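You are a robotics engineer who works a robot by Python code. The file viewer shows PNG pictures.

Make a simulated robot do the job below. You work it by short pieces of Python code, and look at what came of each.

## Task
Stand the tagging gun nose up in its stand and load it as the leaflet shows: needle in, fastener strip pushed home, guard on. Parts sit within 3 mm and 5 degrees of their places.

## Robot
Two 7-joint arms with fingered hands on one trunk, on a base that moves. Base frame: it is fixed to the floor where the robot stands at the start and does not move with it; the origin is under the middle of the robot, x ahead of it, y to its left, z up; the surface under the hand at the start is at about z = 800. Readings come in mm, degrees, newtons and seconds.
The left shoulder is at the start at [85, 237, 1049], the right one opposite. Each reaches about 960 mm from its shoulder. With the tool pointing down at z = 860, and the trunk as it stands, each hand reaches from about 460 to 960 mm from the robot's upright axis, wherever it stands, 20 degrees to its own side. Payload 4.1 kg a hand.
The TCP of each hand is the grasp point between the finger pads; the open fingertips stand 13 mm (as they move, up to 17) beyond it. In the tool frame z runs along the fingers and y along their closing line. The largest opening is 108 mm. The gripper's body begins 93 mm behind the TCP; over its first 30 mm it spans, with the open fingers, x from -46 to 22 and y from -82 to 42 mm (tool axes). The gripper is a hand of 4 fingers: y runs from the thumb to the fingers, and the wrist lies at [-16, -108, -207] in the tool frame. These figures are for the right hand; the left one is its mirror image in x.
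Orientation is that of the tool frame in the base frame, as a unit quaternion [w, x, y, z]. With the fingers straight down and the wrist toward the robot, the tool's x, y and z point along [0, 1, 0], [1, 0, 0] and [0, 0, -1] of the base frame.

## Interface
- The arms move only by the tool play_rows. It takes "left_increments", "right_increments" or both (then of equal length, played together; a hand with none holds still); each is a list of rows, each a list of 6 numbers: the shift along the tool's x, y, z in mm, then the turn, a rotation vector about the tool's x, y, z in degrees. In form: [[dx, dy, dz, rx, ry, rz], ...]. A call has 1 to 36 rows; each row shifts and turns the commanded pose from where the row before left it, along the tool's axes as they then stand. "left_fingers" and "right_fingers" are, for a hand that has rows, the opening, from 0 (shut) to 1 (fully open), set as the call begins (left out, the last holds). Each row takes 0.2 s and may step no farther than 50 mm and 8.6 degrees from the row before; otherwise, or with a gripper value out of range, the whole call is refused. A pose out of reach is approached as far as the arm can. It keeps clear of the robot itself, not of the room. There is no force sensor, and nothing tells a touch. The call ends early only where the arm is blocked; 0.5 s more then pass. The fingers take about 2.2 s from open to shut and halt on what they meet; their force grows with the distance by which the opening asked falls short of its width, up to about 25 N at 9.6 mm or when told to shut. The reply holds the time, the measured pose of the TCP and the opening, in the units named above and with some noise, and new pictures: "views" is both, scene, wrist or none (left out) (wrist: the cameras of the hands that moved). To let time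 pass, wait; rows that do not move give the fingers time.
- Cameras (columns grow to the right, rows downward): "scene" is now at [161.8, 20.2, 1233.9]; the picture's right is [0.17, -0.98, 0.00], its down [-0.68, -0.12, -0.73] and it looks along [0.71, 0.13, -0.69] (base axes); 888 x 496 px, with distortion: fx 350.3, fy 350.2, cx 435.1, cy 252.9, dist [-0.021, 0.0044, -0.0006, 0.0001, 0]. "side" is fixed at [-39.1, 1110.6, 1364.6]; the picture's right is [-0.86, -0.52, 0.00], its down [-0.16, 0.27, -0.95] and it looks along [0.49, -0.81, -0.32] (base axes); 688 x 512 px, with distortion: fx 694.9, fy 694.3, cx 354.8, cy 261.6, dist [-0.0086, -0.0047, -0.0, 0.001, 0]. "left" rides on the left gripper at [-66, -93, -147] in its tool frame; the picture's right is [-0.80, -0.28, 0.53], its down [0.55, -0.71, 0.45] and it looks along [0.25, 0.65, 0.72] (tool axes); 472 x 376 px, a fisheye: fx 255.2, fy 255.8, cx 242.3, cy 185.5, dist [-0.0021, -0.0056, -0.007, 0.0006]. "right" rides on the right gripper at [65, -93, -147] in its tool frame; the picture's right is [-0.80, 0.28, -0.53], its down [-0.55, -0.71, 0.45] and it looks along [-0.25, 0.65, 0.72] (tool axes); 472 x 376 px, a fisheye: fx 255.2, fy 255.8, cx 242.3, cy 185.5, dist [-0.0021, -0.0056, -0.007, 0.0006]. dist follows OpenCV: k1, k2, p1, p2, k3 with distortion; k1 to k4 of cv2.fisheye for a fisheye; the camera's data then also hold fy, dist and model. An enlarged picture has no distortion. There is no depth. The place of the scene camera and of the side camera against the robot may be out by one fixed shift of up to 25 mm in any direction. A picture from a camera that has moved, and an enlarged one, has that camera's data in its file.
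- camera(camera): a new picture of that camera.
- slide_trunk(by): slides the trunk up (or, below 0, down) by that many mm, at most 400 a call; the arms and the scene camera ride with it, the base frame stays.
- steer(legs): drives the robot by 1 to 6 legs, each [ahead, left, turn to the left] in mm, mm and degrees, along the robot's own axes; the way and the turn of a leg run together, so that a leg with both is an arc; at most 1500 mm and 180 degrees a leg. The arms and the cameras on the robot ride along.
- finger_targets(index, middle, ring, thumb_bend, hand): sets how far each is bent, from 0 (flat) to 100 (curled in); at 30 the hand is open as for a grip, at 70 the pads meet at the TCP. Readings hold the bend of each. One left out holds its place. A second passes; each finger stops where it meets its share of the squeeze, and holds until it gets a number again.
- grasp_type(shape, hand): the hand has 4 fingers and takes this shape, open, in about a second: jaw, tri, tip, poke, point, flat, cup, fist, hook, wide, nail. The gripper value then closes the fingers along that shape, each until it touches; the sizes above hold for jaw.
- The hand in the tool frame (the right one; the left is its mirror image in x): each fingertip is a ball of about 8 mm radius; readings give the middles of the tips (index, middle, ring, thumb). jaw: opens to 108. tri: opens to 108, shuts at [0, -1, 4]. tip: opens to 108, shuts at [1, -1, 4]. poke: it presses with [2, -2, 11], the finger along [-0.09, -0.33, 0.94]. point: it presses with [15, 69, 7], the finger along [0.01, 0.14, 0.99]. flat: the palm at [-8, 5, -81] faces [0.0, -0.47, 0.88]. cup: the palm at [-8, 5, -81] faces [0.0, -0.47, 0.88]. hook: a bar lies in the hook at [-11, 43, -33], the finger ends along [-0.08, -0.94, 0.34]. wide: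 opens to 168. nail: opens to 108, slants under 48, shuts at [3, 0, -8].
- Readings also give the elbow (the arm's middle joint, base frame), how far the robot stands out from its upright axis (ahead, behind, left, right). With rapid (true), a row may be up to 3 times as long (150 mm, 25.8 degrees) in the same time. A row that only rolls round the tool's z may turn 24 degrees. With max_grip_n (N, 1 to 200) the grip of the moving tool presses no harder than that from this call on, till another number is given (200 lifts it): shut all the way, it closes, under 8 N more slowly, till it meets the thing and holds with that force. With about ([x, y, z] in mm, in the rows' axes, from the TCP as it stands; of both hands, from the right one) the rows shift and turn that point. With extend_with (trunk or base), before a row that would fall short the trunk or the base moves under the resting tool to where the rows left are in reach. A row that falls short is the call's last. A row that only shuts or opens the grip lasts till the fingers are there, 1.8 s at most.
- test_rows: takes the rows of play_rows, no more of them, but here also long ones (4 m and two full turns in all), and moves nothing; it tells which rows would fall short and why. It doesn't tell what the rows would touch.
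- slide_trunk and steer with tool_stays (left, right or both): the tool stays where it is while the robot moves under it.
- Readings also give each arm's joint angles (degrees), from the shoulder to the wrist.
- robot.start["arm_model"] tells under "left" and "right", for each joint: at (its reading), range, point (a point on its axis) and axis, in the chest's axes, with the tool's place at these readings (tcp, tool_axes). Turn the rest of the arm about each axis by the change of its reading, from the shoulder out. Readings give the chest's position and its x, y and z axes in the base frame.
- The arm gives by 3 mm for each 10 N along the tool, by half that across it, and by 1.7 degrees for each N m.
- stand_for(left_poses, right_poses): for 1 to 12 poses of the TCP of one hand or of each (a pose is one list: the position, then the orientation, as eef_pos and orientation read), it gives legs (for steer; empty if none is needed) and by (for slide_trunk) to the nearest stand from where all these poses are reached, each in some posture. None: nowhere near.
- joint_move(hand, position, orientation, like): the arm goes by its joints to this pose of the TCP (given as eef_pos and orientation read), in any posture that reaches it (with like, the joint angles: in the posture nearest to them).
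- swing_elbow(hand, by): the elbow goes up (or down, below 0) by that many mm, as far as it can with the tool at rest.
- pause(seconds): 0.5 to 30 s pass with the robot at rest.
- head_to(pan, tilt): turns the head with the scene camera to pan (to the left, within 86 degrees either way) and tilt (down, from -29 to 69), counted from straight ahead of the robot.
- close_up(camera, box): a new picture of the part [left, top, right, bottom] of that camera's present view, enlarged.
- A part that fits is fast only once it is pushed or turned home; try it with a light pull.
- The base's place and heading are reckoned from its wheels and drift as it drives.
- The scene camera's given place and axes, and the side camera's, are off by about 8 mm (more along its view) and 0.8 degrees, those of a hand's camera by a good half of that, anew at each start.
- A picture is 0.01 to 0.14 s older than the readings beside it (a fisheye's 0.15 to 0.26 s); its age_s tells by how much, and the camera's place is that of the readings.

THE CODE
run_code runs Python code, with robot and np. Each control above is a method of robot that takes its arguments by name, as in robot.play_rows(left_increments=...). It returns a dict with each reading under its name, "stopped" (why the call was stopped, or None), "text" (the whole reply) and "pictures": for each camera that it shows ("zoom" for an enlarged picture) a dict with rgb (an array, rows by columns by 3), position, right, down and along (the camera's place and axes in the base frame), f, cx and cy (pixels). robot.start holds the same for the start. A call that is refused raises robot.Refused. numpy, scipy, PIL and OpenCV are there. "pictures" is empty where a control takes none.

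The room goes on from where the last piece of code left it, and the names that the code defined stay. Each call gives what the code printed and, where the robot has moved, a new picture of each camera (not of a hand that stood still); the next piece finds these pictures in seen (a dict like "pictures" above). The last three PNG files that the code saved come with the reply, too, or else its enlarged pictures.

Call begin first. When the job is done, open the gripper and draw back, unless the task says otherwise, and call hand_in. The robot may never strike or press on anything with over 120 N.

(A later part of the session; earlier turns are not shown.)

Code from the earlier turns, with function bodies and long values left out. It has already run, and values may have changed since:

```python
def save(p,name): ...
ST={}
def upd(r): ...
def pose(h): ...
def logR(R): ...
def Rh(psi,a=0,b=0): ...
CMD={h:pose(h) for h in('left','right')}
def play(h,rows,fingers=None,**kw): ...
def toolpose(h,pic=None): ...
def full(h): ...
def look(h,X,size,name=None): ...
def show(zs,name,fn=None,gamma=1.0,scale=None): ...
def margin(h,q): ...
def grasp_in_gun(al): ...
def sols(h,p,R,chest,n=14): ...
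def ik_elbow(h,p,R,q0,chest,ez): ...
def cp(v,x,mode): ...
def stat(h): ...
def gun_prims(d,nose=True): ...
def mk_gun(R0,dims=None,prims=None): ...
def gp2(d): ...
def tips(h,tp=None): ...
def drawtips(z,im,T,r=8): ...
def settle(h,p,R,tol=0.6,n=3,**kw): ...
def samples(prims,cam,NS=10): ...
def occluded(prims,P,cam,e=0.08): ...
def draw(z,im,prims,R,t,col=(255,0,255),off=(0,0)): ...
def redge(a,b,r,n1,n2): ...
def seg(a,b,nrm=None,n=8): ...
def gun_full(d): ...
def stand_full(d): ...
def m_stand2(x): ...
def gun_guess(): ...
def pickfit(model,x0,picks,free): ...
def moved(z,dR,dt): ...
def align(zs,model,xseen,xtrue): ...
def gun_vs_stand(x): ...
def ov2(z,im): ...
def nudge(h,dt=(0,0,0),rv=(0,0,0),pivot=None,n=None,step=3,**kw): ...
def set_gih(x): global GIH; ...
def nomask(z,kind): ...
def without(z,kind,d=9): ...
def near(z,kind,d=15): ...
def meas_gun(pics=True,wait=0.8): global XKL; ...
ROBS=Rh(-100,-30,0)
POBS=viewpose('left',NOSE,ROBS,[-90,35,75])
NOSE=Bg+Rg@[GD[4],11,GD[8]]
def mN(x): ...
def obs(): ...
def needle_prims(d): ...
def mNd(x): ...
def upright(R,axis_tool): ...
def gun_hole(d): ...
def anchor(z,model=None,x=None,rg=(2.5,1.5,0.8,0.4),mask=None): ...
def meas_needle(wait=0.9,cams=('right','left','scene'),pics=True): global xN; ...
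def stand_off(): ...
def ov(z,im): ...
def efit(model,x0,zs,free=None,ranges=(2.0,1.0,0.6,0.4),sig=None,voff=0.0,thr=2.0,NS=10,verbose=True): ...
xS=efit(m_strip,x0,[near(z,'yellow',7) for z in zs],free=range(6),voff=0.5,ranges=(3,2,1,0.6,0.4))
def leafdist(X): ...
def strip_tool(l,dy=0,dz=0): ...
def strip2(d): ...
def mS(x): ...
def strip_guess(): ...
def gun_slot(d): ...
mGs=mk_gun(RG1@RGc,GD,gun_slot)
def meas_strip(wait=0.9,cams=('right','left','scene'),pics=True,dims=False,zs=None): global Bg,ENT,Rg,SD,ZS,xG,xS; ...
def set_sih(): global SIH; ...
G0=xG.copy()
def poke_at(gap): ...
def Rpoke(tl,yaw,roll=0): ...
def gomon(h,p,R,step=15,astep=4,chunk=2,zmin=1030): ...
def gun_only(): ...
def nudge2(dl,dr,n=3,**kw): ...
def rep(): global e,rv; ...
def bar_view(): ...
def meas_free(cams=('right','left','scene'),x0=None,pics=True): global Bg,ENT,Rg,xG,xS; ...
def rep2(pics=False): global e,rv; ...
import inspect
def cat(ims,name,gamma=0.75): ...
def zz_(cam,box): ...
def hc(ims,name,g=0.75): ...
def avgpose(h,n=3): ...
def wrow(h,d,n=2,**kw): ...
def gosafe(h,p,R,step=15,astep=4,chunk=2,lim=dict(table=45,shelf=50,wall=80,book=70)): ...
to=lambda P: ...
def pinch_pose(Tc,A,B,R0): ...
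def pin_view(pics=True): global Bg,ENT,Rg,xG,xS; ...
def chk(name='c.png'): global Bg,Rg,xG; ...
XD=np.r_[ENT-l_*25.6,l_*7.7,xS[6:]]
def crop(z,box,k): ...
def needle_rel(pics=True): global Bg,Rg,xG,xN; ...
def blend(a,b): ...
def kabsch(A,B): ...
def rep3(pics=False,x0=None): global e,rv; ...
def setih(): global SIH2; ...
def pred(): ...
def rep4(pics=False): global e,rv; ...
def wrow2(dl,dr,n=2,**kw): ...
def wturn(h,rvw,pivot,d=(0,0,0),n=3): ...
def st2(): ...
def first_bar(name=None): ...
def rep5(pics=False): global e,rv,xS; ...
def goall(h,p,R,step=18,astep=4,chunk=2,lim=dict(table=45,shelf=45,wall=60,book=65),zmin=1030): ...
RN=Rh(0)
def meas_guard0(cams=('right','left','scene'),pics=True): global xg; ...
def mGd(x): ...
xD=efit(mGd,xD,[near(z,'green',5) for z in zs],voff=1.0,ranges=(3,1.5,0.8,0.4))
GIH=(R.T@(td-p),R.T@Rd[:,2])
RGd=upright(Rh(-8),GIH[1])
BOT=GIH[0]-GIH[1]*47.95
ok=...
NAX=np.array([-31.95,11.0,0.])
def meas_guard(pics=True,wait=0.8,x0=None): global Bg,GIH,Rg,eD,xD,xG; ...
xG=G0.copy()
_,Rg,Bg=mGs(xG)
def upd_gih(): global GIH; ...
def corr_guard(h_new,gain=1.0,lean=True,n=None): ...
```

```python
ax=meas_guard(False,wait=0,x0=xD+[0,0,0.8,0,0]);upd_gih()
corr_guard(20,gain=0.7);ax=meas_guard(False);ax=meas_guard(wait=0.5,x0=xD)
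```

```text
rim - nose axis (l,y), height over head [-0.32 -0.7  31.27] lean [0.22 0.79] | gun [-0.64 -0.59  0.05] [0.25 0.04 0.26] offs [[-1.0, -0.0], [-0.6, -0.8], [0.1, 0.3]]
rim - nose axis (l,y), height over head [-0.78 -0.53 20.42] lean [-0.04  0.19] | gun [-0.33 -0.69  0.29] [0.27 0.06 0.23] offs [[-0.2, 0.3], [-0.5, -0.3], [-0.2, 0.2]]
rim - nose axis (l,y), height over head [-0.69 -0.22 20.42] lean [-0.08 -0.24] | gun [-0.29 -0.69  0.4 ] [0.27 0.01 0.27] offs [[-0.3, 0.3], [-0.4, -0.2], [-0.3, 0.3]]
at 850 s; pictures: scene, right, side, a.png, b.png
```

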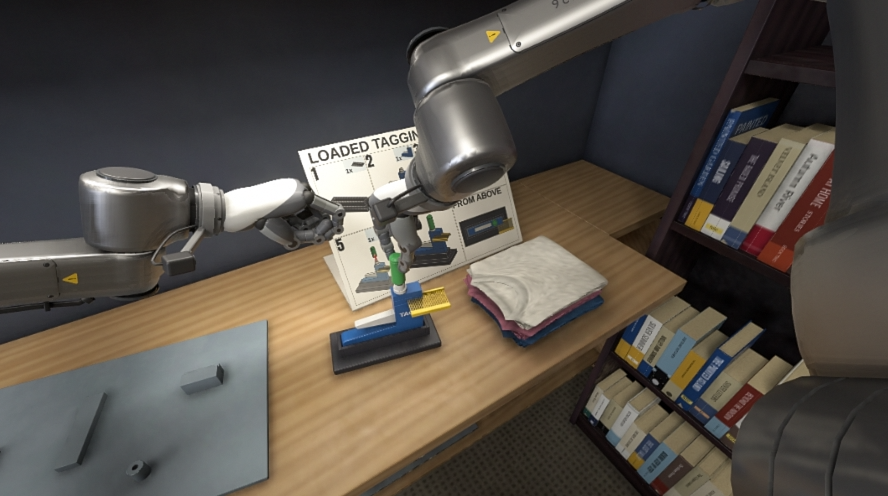

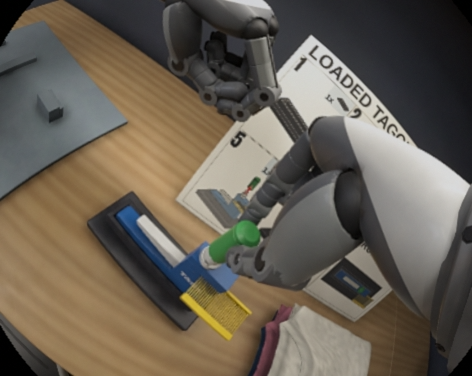

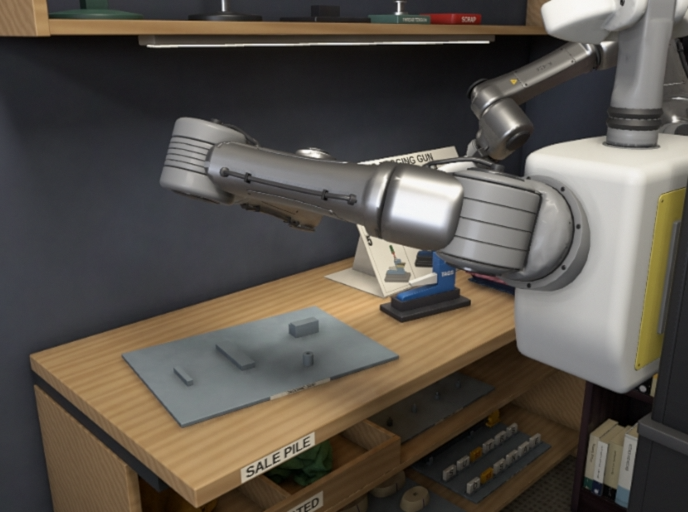

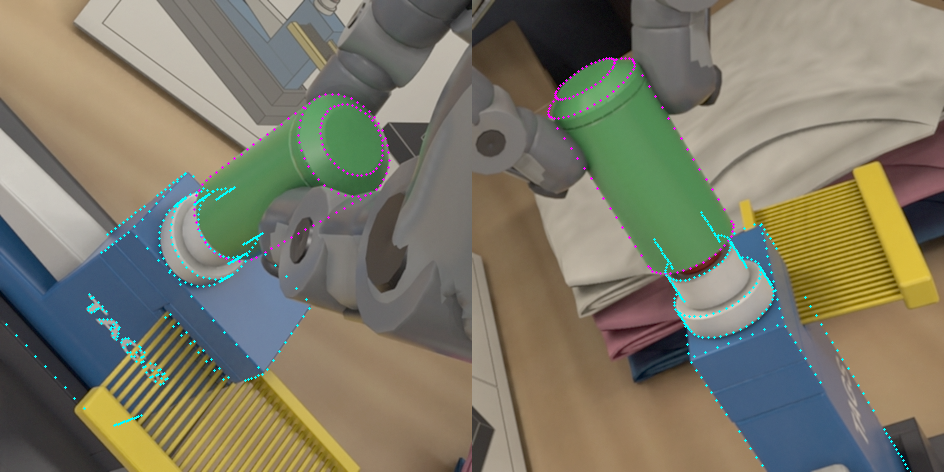

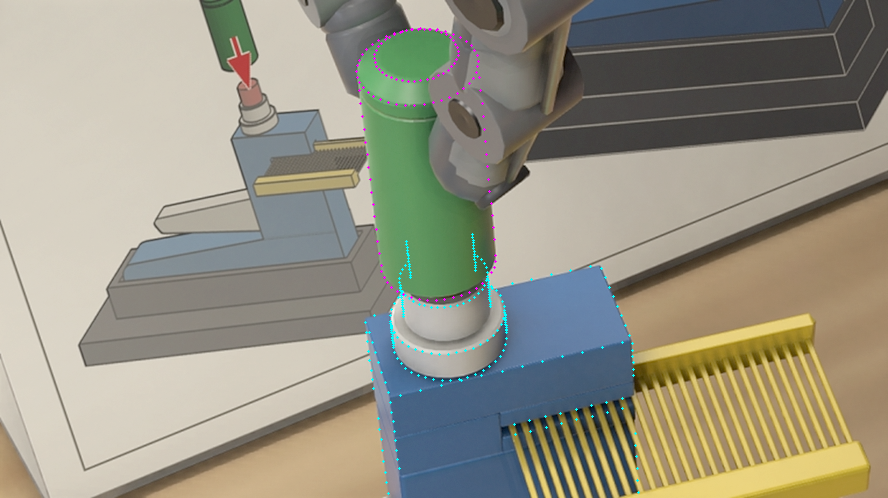

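```python
upd_gih();corr_guard(17.6,lean=False);ax=meas_guard(False)
for hh in (14.5,11.5,9.5):
    if np.hypot(*eD[:2])>1.0 and eD[2]>15: print('off axis');break
    upd_gih();h0=eD[2];corr_guard(hh,gain=0.7,lean=False);ax=meas_guard(False)
    print('   in hand',GIH[0],'tips',[ST['right_fingertips'][i] for i in(0,3)])
    if eD[2]>hh+1.6: print('held up');break
ax=meas_guard(wait=0.5,x0=xD)
```

```text
rim - nose axis (l,y), height over head [-0.08  0.26 17.35] lean [-0.5  -0.37] | gun [-0.22 -0.58  0.27] [ 0.29 -0.    0.23] offs [[-0.4, 0.6], [-0.4, -0.3], [-0.3, 0.5]]
rim - nose axis (l,y), height over head [ 0.36 -0.26 14.62] lean [ 0.49 -0.76] | gun [-0.37 -0.57  0.32] [ 0.28 -0.    0.21] offs [[-0.5, 0.2], [-0.3, -0.4], [-0.1, 0.4]]
   in hand [ 1.22 -0.3  -8.91] tips [[1.2, 13.3, 3.7], [0.0, -16.2, 2.5]]
rim - nose axis (l,y), height over head [-0.13  0.02 11.69] lean [-0.09 -0.44] | gun [-0.28 -0.32  0.29] [0.3  0.03 0.21] offs [[-0.1, 0.3], [-0.1, -0.4], [-0.2, 0.5]]
   in hand [ 0.55 -0.7  -8.43] tips [[1.2, 13.3, 3.7], [0.4, -16.1, 1.2]]
rim - nose axis (l,y), height over head [-0.31 -0.35  9.03] lean [ 0.39 -0.42] | gun [-0.53 -0.46  0.41] [-0.3   0.12  0.01] offs [[-0.3, 0.1], [-0.0, -0.5], [-0.1, 0.3]]
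   in hand [ 1.05 -0.57 -8.37] tips [[1.2, 13.3, 3.7], [0.3, -16.9, 3.0]]
rim - nose axis (l,y), height over head [-0.39 -0.12  9.  ] lean [ 0.46 -0.97] | gun [-0.62 -0.52  0.44] [-0.45  0.17 -0.13] offs [[-0.2, 0.1], [-0.0, -0.6], [0.1, 0.2]]
at 857 s; pictures: scene, right, side, a.png, b.png
```

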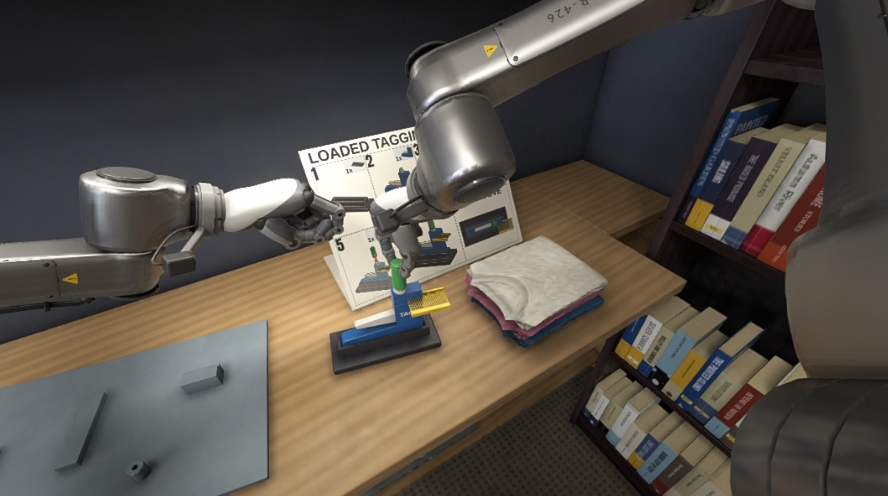

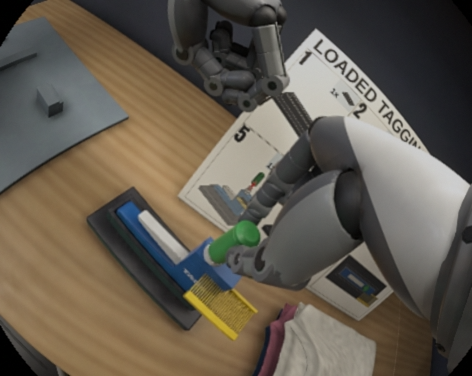

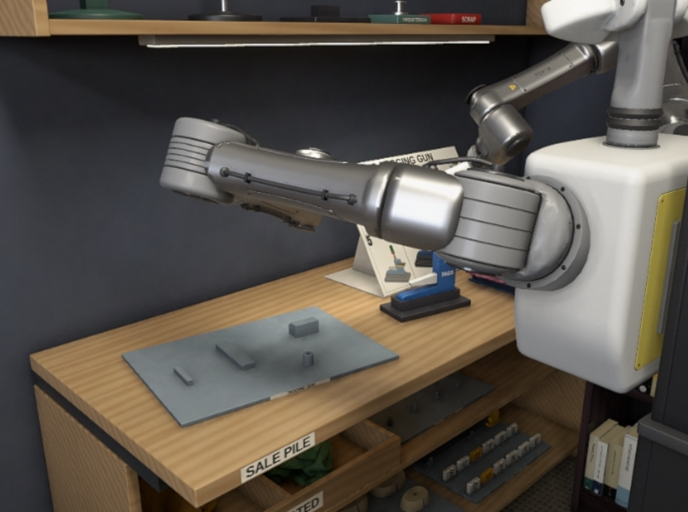

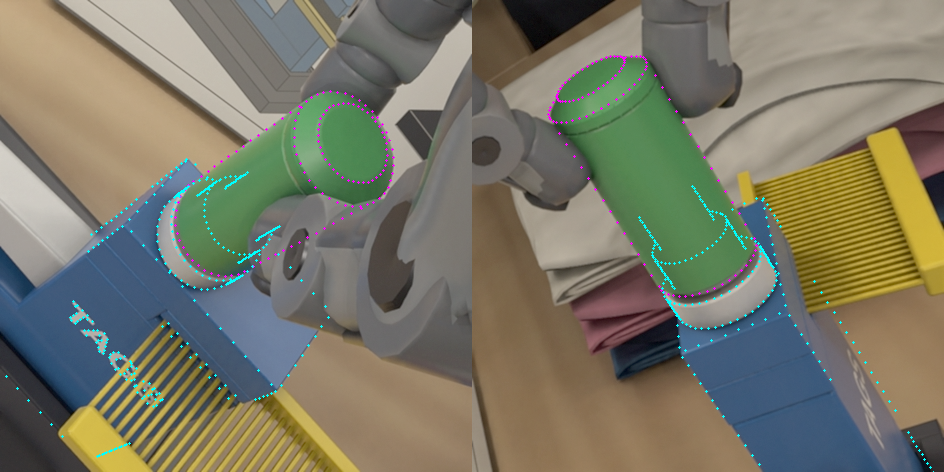

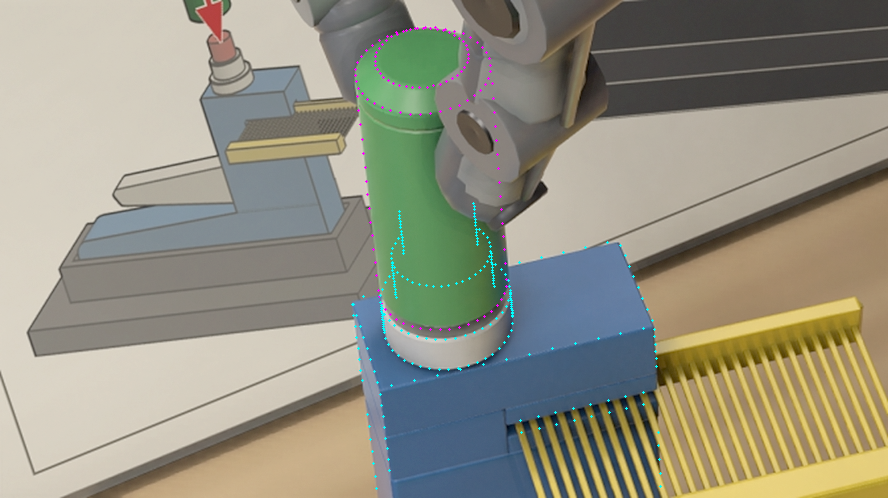

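```python
upd_gih();z0=pose('right')[0][2]
for i in range(4):
    wrow('right',[0,0,-1.3],2);ax=meas_guard(False,x0=xD-[0,0,0.6,0,0])
    p,R=toolpose('right',full('right'))
    print('   cmd',-1.3*(i+1),'tcp dz',round(pose('right')[0][2]-z0,1),'in hand',R.T@(xD[:3]-p),'tips',[ST['right_fingertips'][i] for i in(0,3)])
ax=meas_guard(wait=0.5,x0=xD)
```

```text
rim - nose axis (l,y), height over head [-0.38 -0.62  8.23] lean [-0.09 -1.01] | gun [-0.57 -0.91  0.59] [-0.45  0.18 -0.17] offs [[0.0, 0.2], [-0.1, -0.3], [-0.0, 0.2]]
   cmd -1.3 tcp dz -0.8 in hand [ 0.72 -0.08 -7.33] tips [[1.2, 13.3, 3.7], [-0.4, -16.5, 2.7]]
rim - nose axis (l,y), height over head [-0.25  0.43  6.77] lean [-0.92 -2.08] | gun [-0.48 -0.51  0.51] [-0.38  0.09 -0.14] offs [[0.3, 0.0], [-0.0, -0.3], [-0.1, 0.5]]
   cmd -2.6 tcp dz -3.3 in hand [ 1.24 -0.9  -8.05] tips [[1.2, 13.3, 3.7], [0.2, -15.8, 3.3]]
rim - nose axis (l,y), height over head [-0.27  0.4   6.45] lean [-0.6  -1.15] | gun [-0.37 -1.04  0.47] [-0.12  0.14 -0.15] offs [[-0.1, 0.2], [0.0, -0.4], [-0.2, 0.5]]
   cmd -3.9000000000000004 tcp dz -4.1 in hand [ 0.75 -0.19 -8.35] tips [[1.2, 13.3, 3.7], [0.2, -15.8, 3.3]]
rim - nose axis (l,y), height over head [-0.4   0.38  6.38] lean [-0.12 -0.84] | gun [-0.51 -0.91  0.36] [-0.09  0.06 -0.13] offs [[-0.4, 0.0], [-0.2, -0.4], [-0.0, 0.4]]
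   cmd -5.2 tcp dz -4.7 in hand [ 0.41 -0.45 -9.5 ] tips [[1.2, 13.3, 3.7], [-0.3, -15.4, 1.8]]
rim - nose axis (l,y), height over head [-0.41  0.35  6.47] lean [-0.13 -0.91] | gun [-0.57 -0.82  0.26] [-0.06  0.05 -0.14] offs [[-0.4, 0.1], [-0.1, -0.5], [-0.0, 0.3]]
at 865 s; pictures: scene, right, side, a.png, b.png
```

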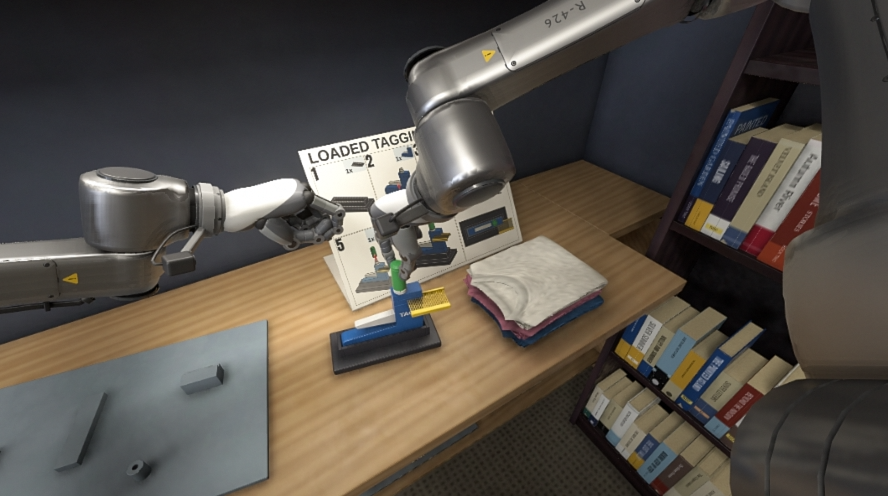

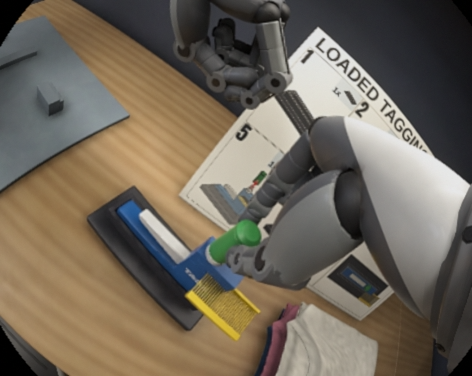

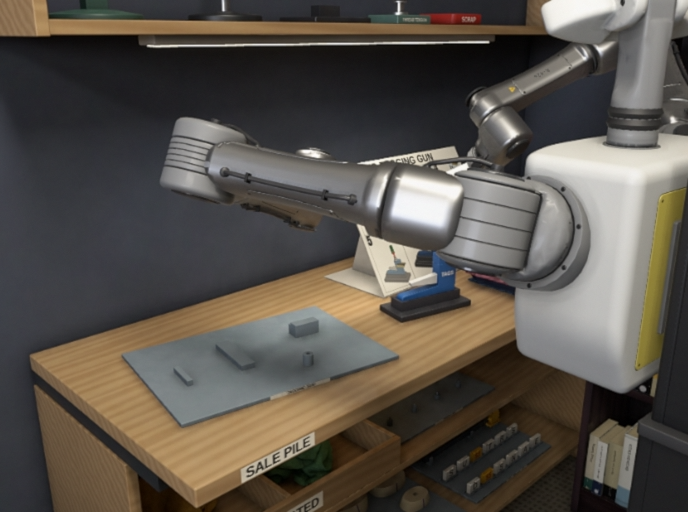

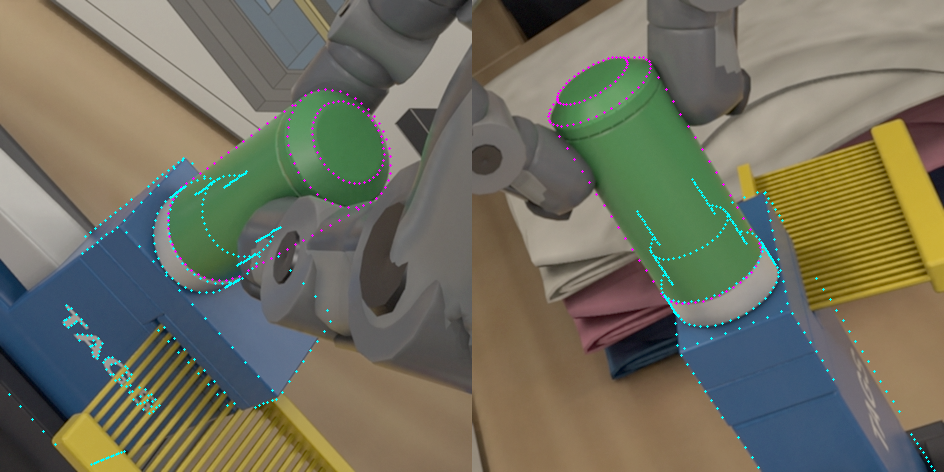

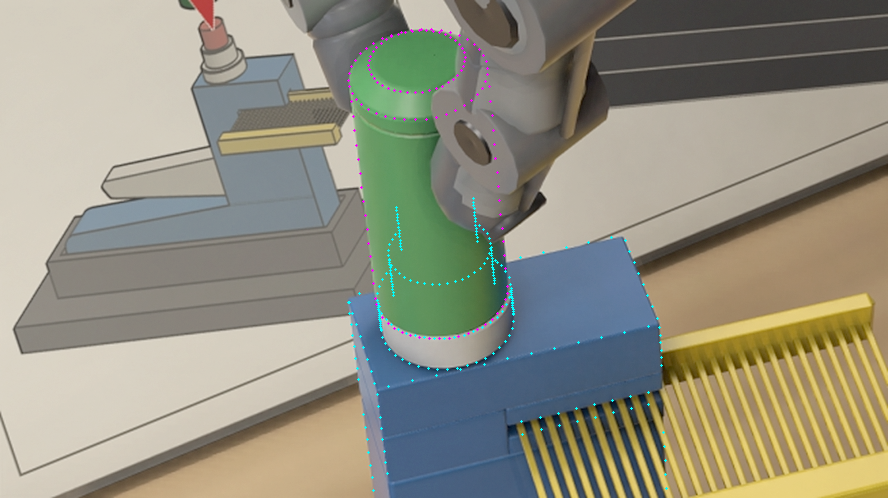

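```python
CMD['right']=pose('right');play('right',[[0]*6]*4,fingers=0.0,max_grip_n=16)
ax=meas_guard(False,x0=xD);tot=5.2
for i in range(3):
    wrow('right',[0,0,-1.5],2);tot+=1.5;ax=meas_guard(False,x0=xD)
    p,R=toolpose('right',full('right'))
    print('   cmd',-tot,'tcp dz',round(pose('right')[0][2]-z0,1),'in hand',R.T@(xD[:3]-p),'tips',[ST['right_fingertips'][i] for i in(0,3)])
    if np.hypot(*eD[:2])<0.2: break
ax=meas_guard(wait=0.5,x0=xD)
```

```text
rim - nose axis (l,y), height over head [-0.46  0.3   6.37] lean [-0.09 -0.83] | gun [-0.49 -1.    0.34] [-0.02  0.04 -0.13] offs [[-0.4, 0.0], [-0.1, -1.1], [-0.1, 0.3]]
rim - nose axis (l,y), height over head [-0.42  0.33  6.34] lean [-0.22 -0.71] | gun [-0.36 -0.53  0.48] [-0.36  0.08 -0.12] offs [[0.3, -0.3], [-0.0, -1.0], [-0.2, 0.6]]
   cmd -6.7 tcp dz -4.4 in hand [ 1.42 -0.3  -9.01] tips [[2.1, 13.8, 4.9], [0.5, -15.3, 2.2]]
rim - nose axis (l,y), height over head [-0.31  0.34  6.3 ] lean [-0.03 -0.85] | gun [-0.52 -0.37  0.6 ] [-0.48  0.04 -0.12] offs [[0.1, -0.5], [-0.0, -0.9], [-0.1, 0.7]]
   cmd -8.2 tcp dz -4.7 in hand [ 0.94 -0.39 -9.36] tips [[0.7, 14.2, 3.7], [-0.1, -15.8, 1.9]]
rim - nose axis (l,y), height over head [-0.21  0.23  6.56] lean [-0.22 -0.97] | gun [-0.21 -0.52  0.61] [-0.45  0.1  -0.16] offs [[0.1, 0.2], [-0.0, -0.8], [-0.3, 0.7]]
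   cmd -9.7 tcp dz -5.1 in hand [ 1.32 -0.21 -9.92] tips [[2.0, 14.3, 4.0], [-0.1, -15.8, 1.9]]
rim - nose axis (l,y), height over head [-0.19  0.25  6.49] lean [-0.22 -0.9 ] | gun [-0.17 -0.54  0.61] [-0.42  0.09 -0.15] offs [[0.1, 0.1], [-0.0, -0.7], [-0.4, 0.7]]
at 872 s; pictures: scene, side, a.png, b.png
```

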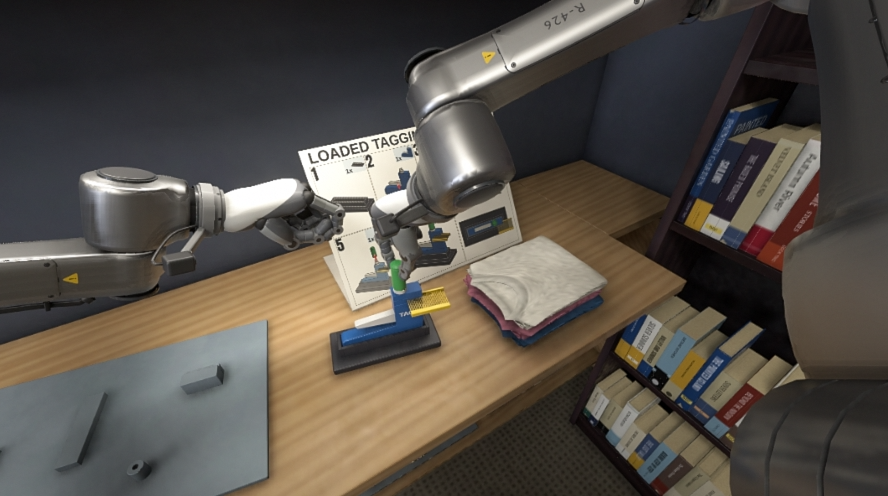

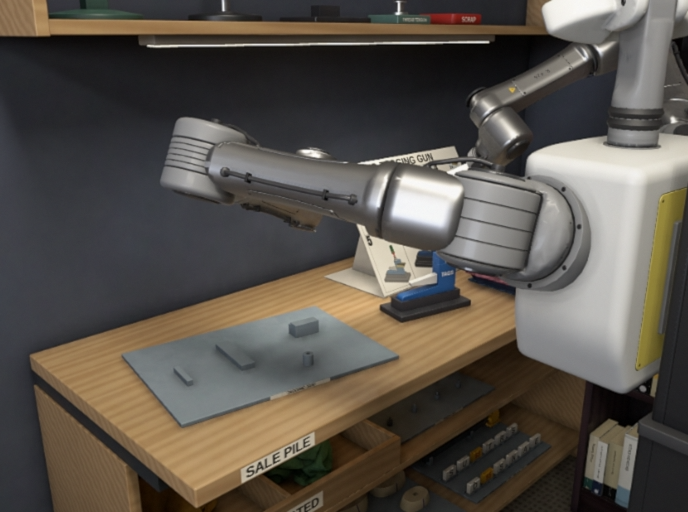

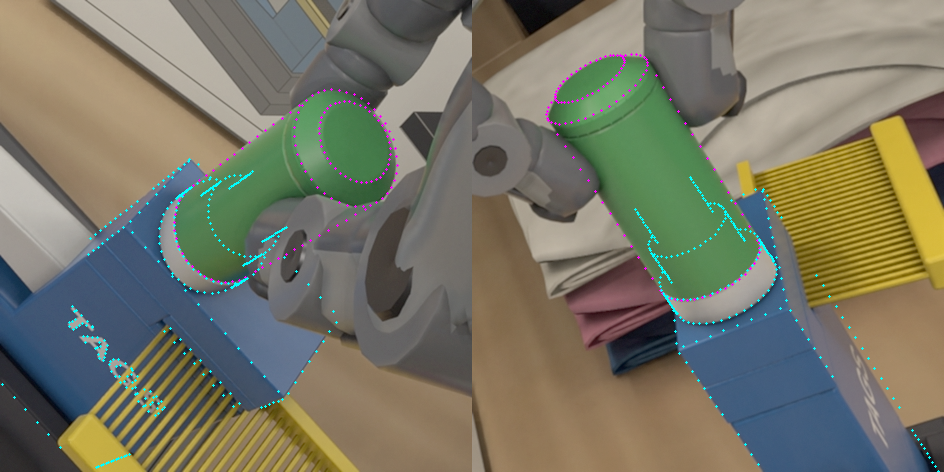

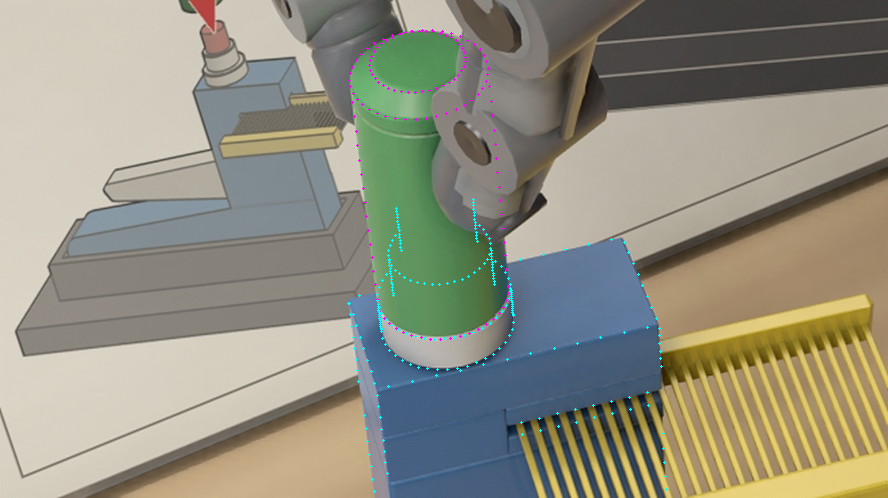

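```python
CMD['right']=pose('right');play('right',[[0]*6]*4,fingers=0.0,max_grip_n=24)
def gstat():
    p,R=toolpose('right',full('right'))
    print('   cmd',round(-tot,1),'tcp dz',round(pose('right')[0][2]-z0,1),'in hand',R.T@(xD[:3]-p),'tips',[ST['right_fingertips'][i] for i in(0,3)])
for i in range(2):
    wrow('right',[0,0,-1.7],2);tot+=1.7;ax=meas_guard(False,x0=xD);gstat()
wrow('right',[0,0,7.5],5);tot-=7.5
CMD['right']=pose('right');play('right',[[0]*6]*3,fingers=0.0,max_grip_n=12)
ax=meas_guard(False,x0=xD);gstat()
wrow('right',[0,0,1.8],2);tot-=1.8;ax=meas_guard(False,x0=xD+[0,0,.5,0,0]);gstat()
wrow('right',[0,0,1.5],2);tot-=1.5;ax=meas_guard(x0=xD+[0,0,1.0,0,0]);gstat()
```

```text
rim - nose axis (l,y), height over head [-0.25  0.28  6.58] lean [-0.13 -0.99] | gun [-0.3  -0.71  0.54] [-0.06  0.07 -0.15] offs [[-0.3, 0.2], [-0.1, -0.8], [-0.3, 0.6]]
   cmd -11.4 tcp dz -7.1 in hand [  0.52  -0.6  -11.37] tips [[1.4, 14.0, 4.1], [-0.1, -15.8, 1.9]]
rim - nose axis (l,y), height over head [-0.24  0.31  6.56] lean [-0.16 -0.93] | gun [-0.35 -0.54  0.53] [-0.14  0.06 -0.16] offs [[-0.2, 0.2], [-0.2, -0.9], [-0.3, 0.7]]
   cmd -13.1 tcp dz -7.4 in hand [  0.59  -0.57 -11.6 ] tips [[1.4, 14.0, 4.1], [-0.1, -15.8, 1.9]]
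rim - nose axis (l,y), height over head [0.04 0.24 6.64] lean [-0.25 -0.84] | gun [-0.31 -0.58  0.71] [-0.37  0.09 -0.18] offs [[-0.0, 0.2], [-0.3, -0.7], [-0.3, 0.6]]
   cmd -5.6 tcp dz -3.7 in hand [ 0.58  0.24 -8.99] tips [[0.0, 15.6, 3.9], [-0.2, -15.4, 3.1]]
rim - nose axis (l,y), height over head [-0.01  0.23  6.67] lean [-0.23 -0.97] | gun [-0.11 -0.14  0.64] [-0.59  0.16 -0.2 ] offs [[-0.1, 0.5], [-0.2, -0.5], [-0.5, 0.5]]
   cmd -3.8 tcp dz -4.4 in hand [ 1.17 -0.1  -9.96] tips [[-0.1, 15.5, 5.5], [-0.2, -15.4, 3.1]]
rim - nose axis (l,y), height over head [0.02 0.27 6.55] lean [-0.13 -0.76] | gun [-0.63 -0.23  1.07] [-0.47 -0.58 -0.05] offs [[-0.4, -0.3], [-0.7, -1.5], [-0.3, -0.3]]
   cmd -2.3 tcp dz -3.0 in hand [-0.07  0.17 -7.84] tips [[0.9, 13.6, 4.6], [-0.2, -15.4, 3.1]]
at 884 s; pictures: scene, side, a.png, b.png
```

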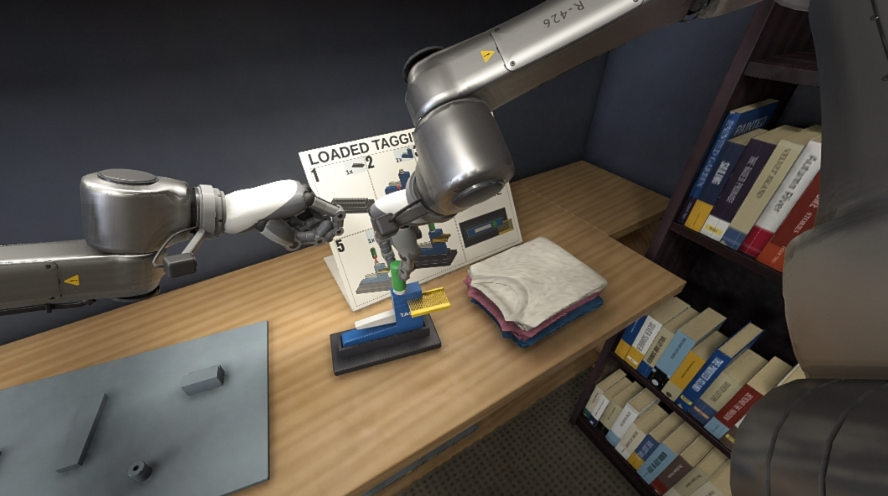

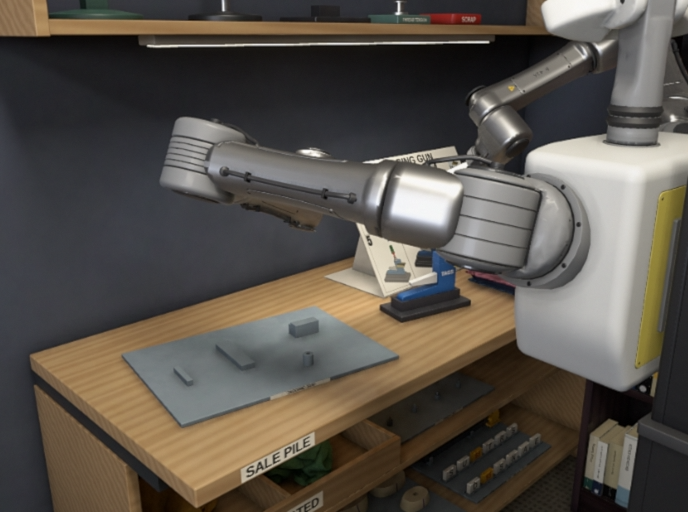

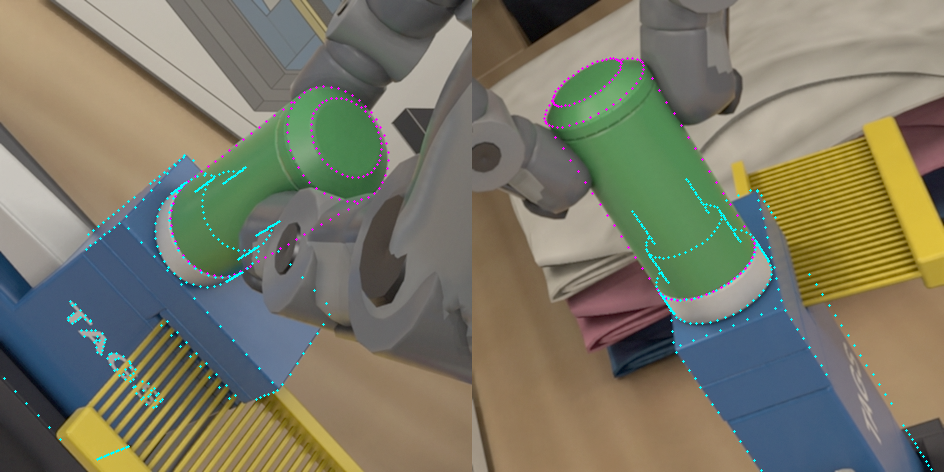

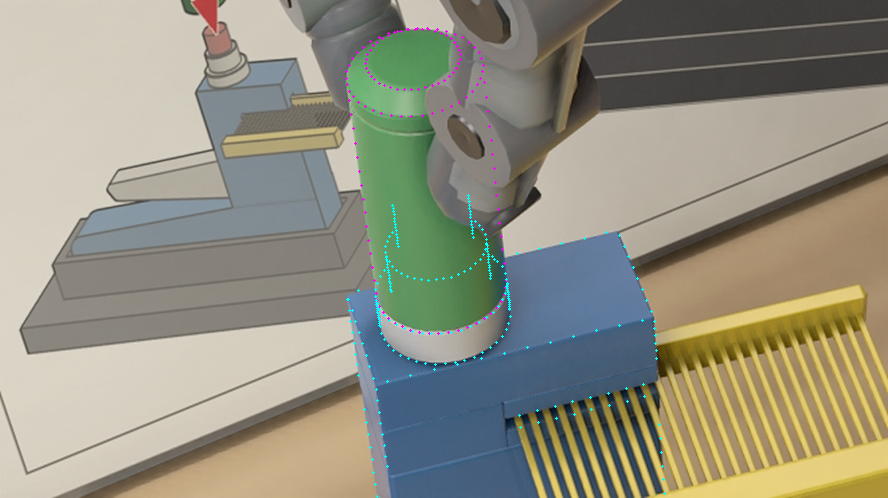

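```python
wrow('right',[0,0,1.6],2);tot-=1.6;ax=meas_guard(x0=xD+[0,0,1.2,0,0]);gstat()
save(look('left',Bg+Rg@[-32,11,10],45),'c.png')
```

```text
rim - nose axis (l,y), height over head [0.03 0.14 6.62] lean [-0.33 -0.99] | gun [-0.43  0.37  1.61] [-0.77 -0.4  -0.07] offs [[0.8, -0.4], [-1.0, -2.3], [-0.3, -0.9]]
   cmd -0.7 tcp dz -0.9 in hand [ 1.04 -0.11 -7.03] tips [[0.9, 13.6, 4.6], [-0.2, -15.4, 3.1]]
at 885 s; pictures: scene, side, a.png, b.png, c.png
```

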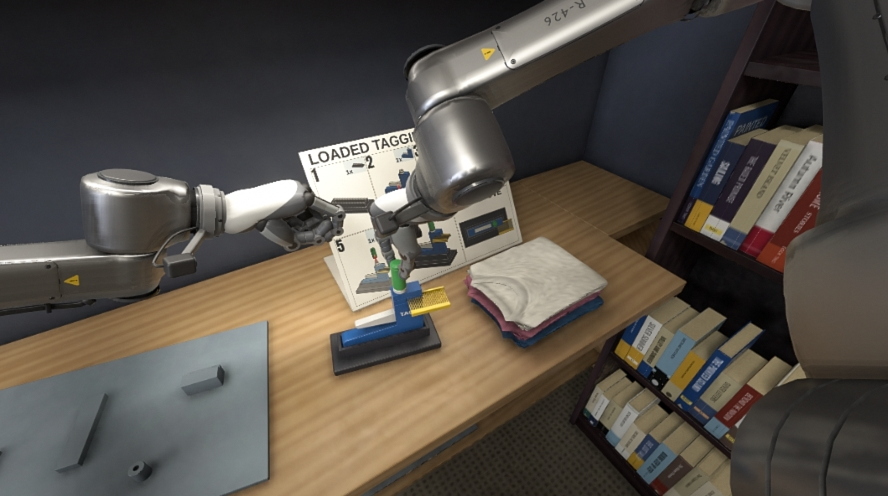

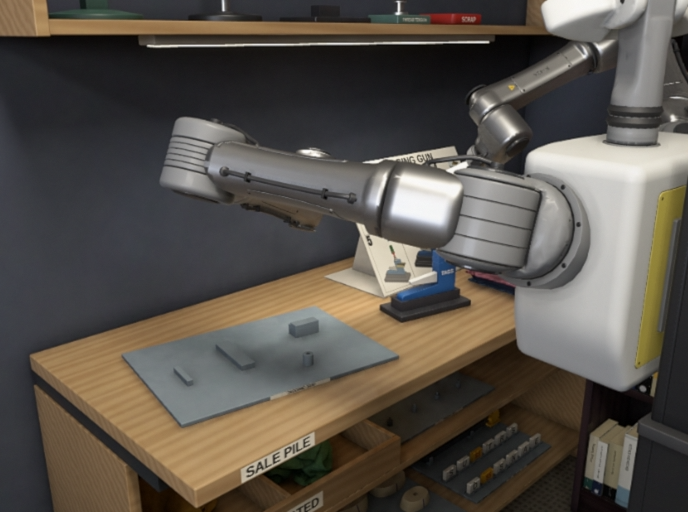

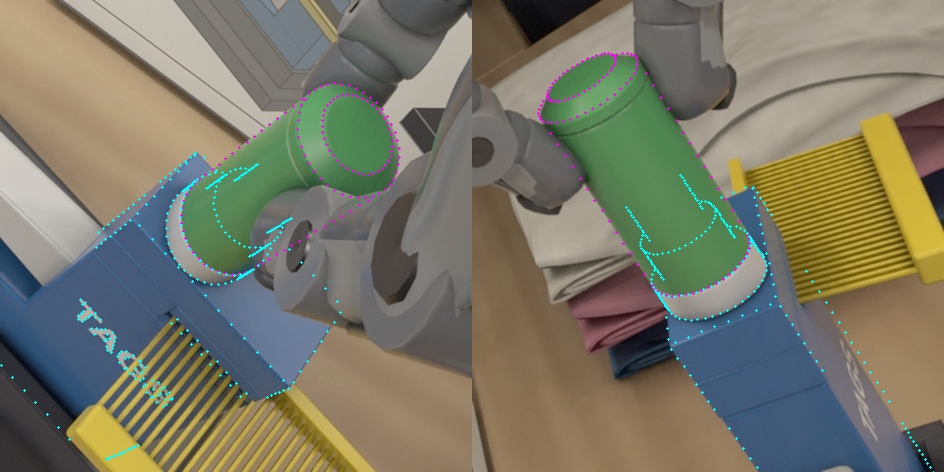

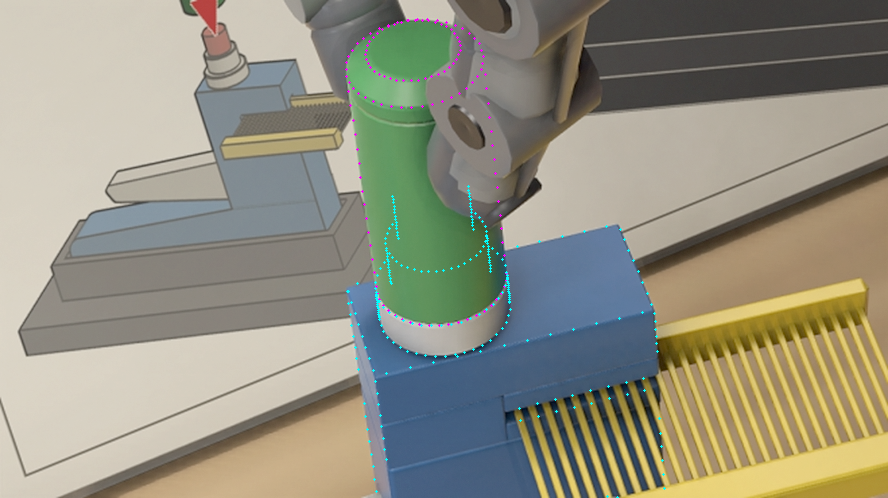

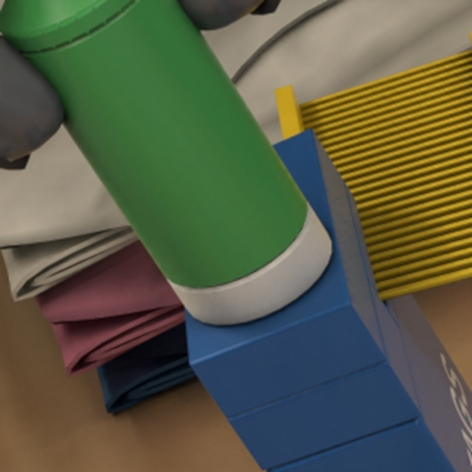

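```python
wrow('right',[0,0,-3.0],3);tot+=3.0;ax=meas_guard(False,x0=xD-[0,0,2,0,0]);gstat();print('w',ST['right_grip_width'])
CMD['right']=pose('right');play('right',[[0]*6]*3,fingers=0.0,max_grip_n=6);play('right',[[0]*6]*5,fingers=0.38)
xG=G0.copy();_,Rg,Bg=mGs(xG)
wrow('right',[0,0,30],5)
ax=meas_guard(x0=np.r_[Bg+Rg@(NAX+[0,0,54.6]),0,0]);gun_vs_stand(xG)
```

```text
rim - nose axis (l,y), height over head [0.1  0.26 6.58] lean [-0.4  -0.86] | gun [ 0.25 -0.63  1.19] [-0.19  0.04 -0.13] offs [[-0.3, 0.6], [0.3, -0.6], [-0.1, 1.0]]
   cmd -3.7 tcp dz -3.5 in hand [ 0.92  0.12 -9.39] tips [[0.9, 13.6, 4.6], [-0.2, -15.4, 3.1]]
w 15.5
rim - nose axis (l,y), height over head [0.09 0.04 6.6 ] lean [-0.2  -0.02] | gun [ 0.59 -0.73  0.23] [0.07 0.06 0.15] offs [[-0.9, 0.9], [-0.7, -0.7], [-0.4, 0.2]]
bottom ends / top in stand frame [[-67.72, -0.97, -20.01], [68.08, -0.89, -20.13], [68.17, -0.55, 81.87]] rot [-0.19  0.05  0.03]
at 893 s; pictures: scene, right, side, a.png, b.png
```

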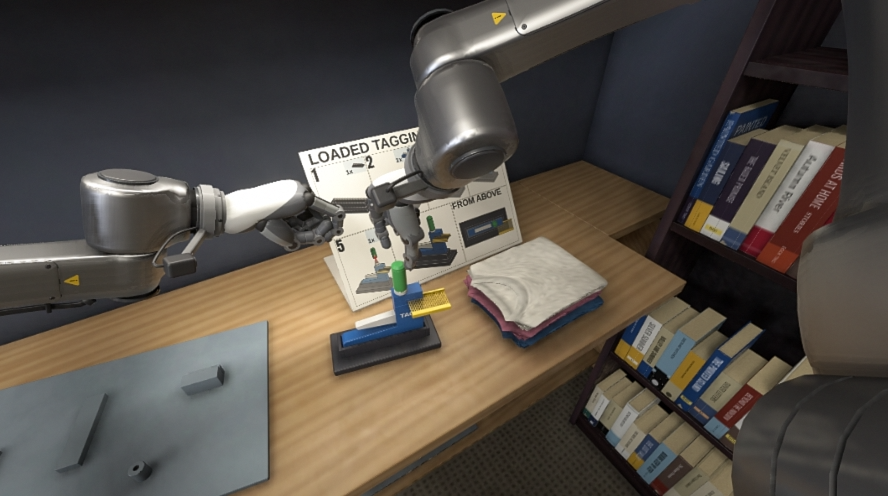

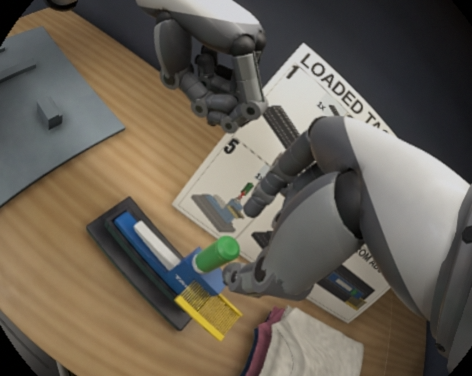

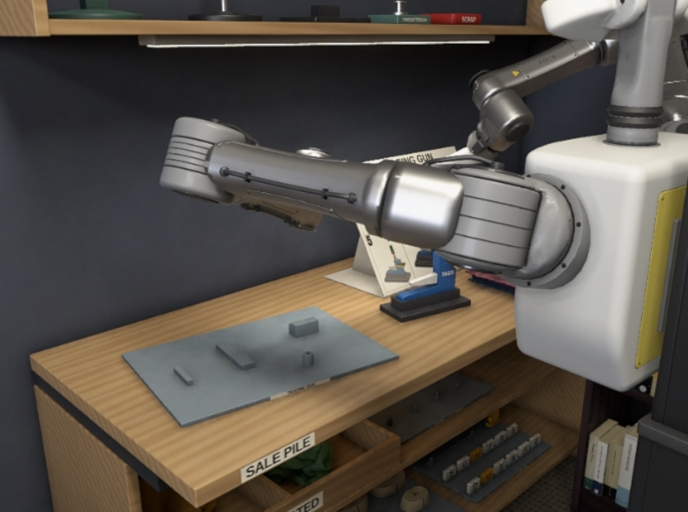

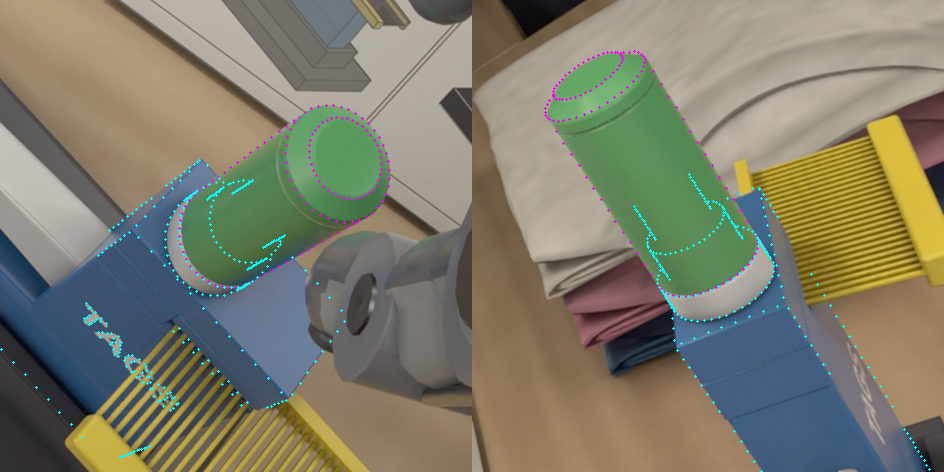

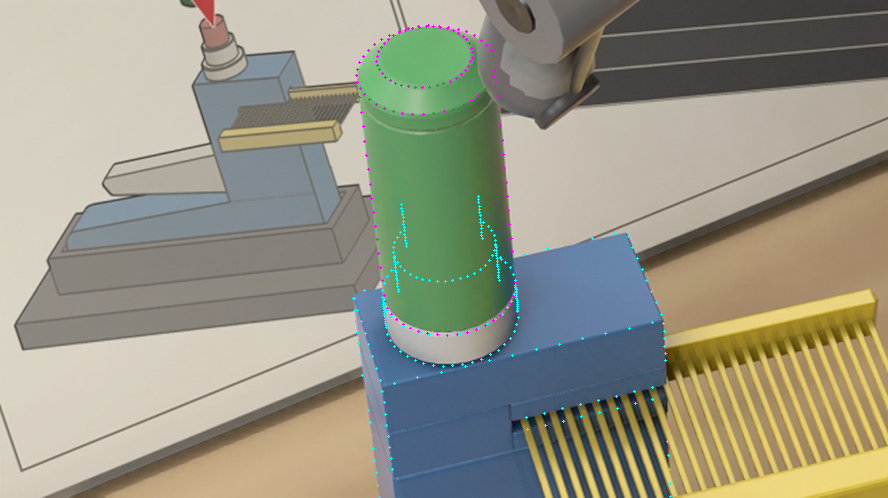

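```python
src=inspect.getsource(meas_free).replace("without(z,'yellow',7)['mask']","without(z,'yellow',7)['mask']*without(z,'green',9)['mask']");exec(src)
p,R=pose('right')
goall('right',Bg+Rg@[32,-10,75],Rh(-27.4),step=12)
upd(robot.grasp_type(shape='tri',hand='right'));CMD['right']=pose('right');play('right',[[0]*6]*4,fingers=0.52,max_grip_n=7)
upd(robot.pause(seconds=0.8))
e,rv=meas_free(x0=XD,pics=True);print(first_bar())
_,Rs,ts=mS(xS);TW=np.array([[38,6.7,0],[56.9,6.7,0],[49.3,-41.0,0]])@Rs.T+ts
TT=np.array([[9.3,22,4.2],[-9.3,22,4.2],[-1.9,-26.2,2.9]])
PGr,RGr=kabsch(TT,TW);print(PGr,logR(Rg.T@RGr@Rh(-27.4).T@Rg))
```

```text
err [ 0.57 -0.64 -0.48]
right [ 125.   81. -116.  131. -108.   61.  -92.] elbow [128.3, -377.0, 1347.0] {'table': 309, 'shelf': 158, 'wall': 394, 'book': 138}
fit [ 483.65 -151.35  901.11   -3.19   -6.87   -0.14   62.06    2.83    8.83   35.75    6.51    7.22    1.  ] n [123, 70, 110] med 0.063 
gun [ 466.09 -170.47  916.73    0.22    0.41   -0.14] lead end (l,y,z) [-25.07  -0.19   0.28] roll,pitch,yaw [7.75 0.42 0.07]
(np.float64(-24.819791666666497), np.float64(-1.6029176411397992))
[ 447.96 -186.27  902.4 ] [ 8.83  0.44 -0.12]
at 900 s; pictures: scene, right, side, a.png, b.png
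```

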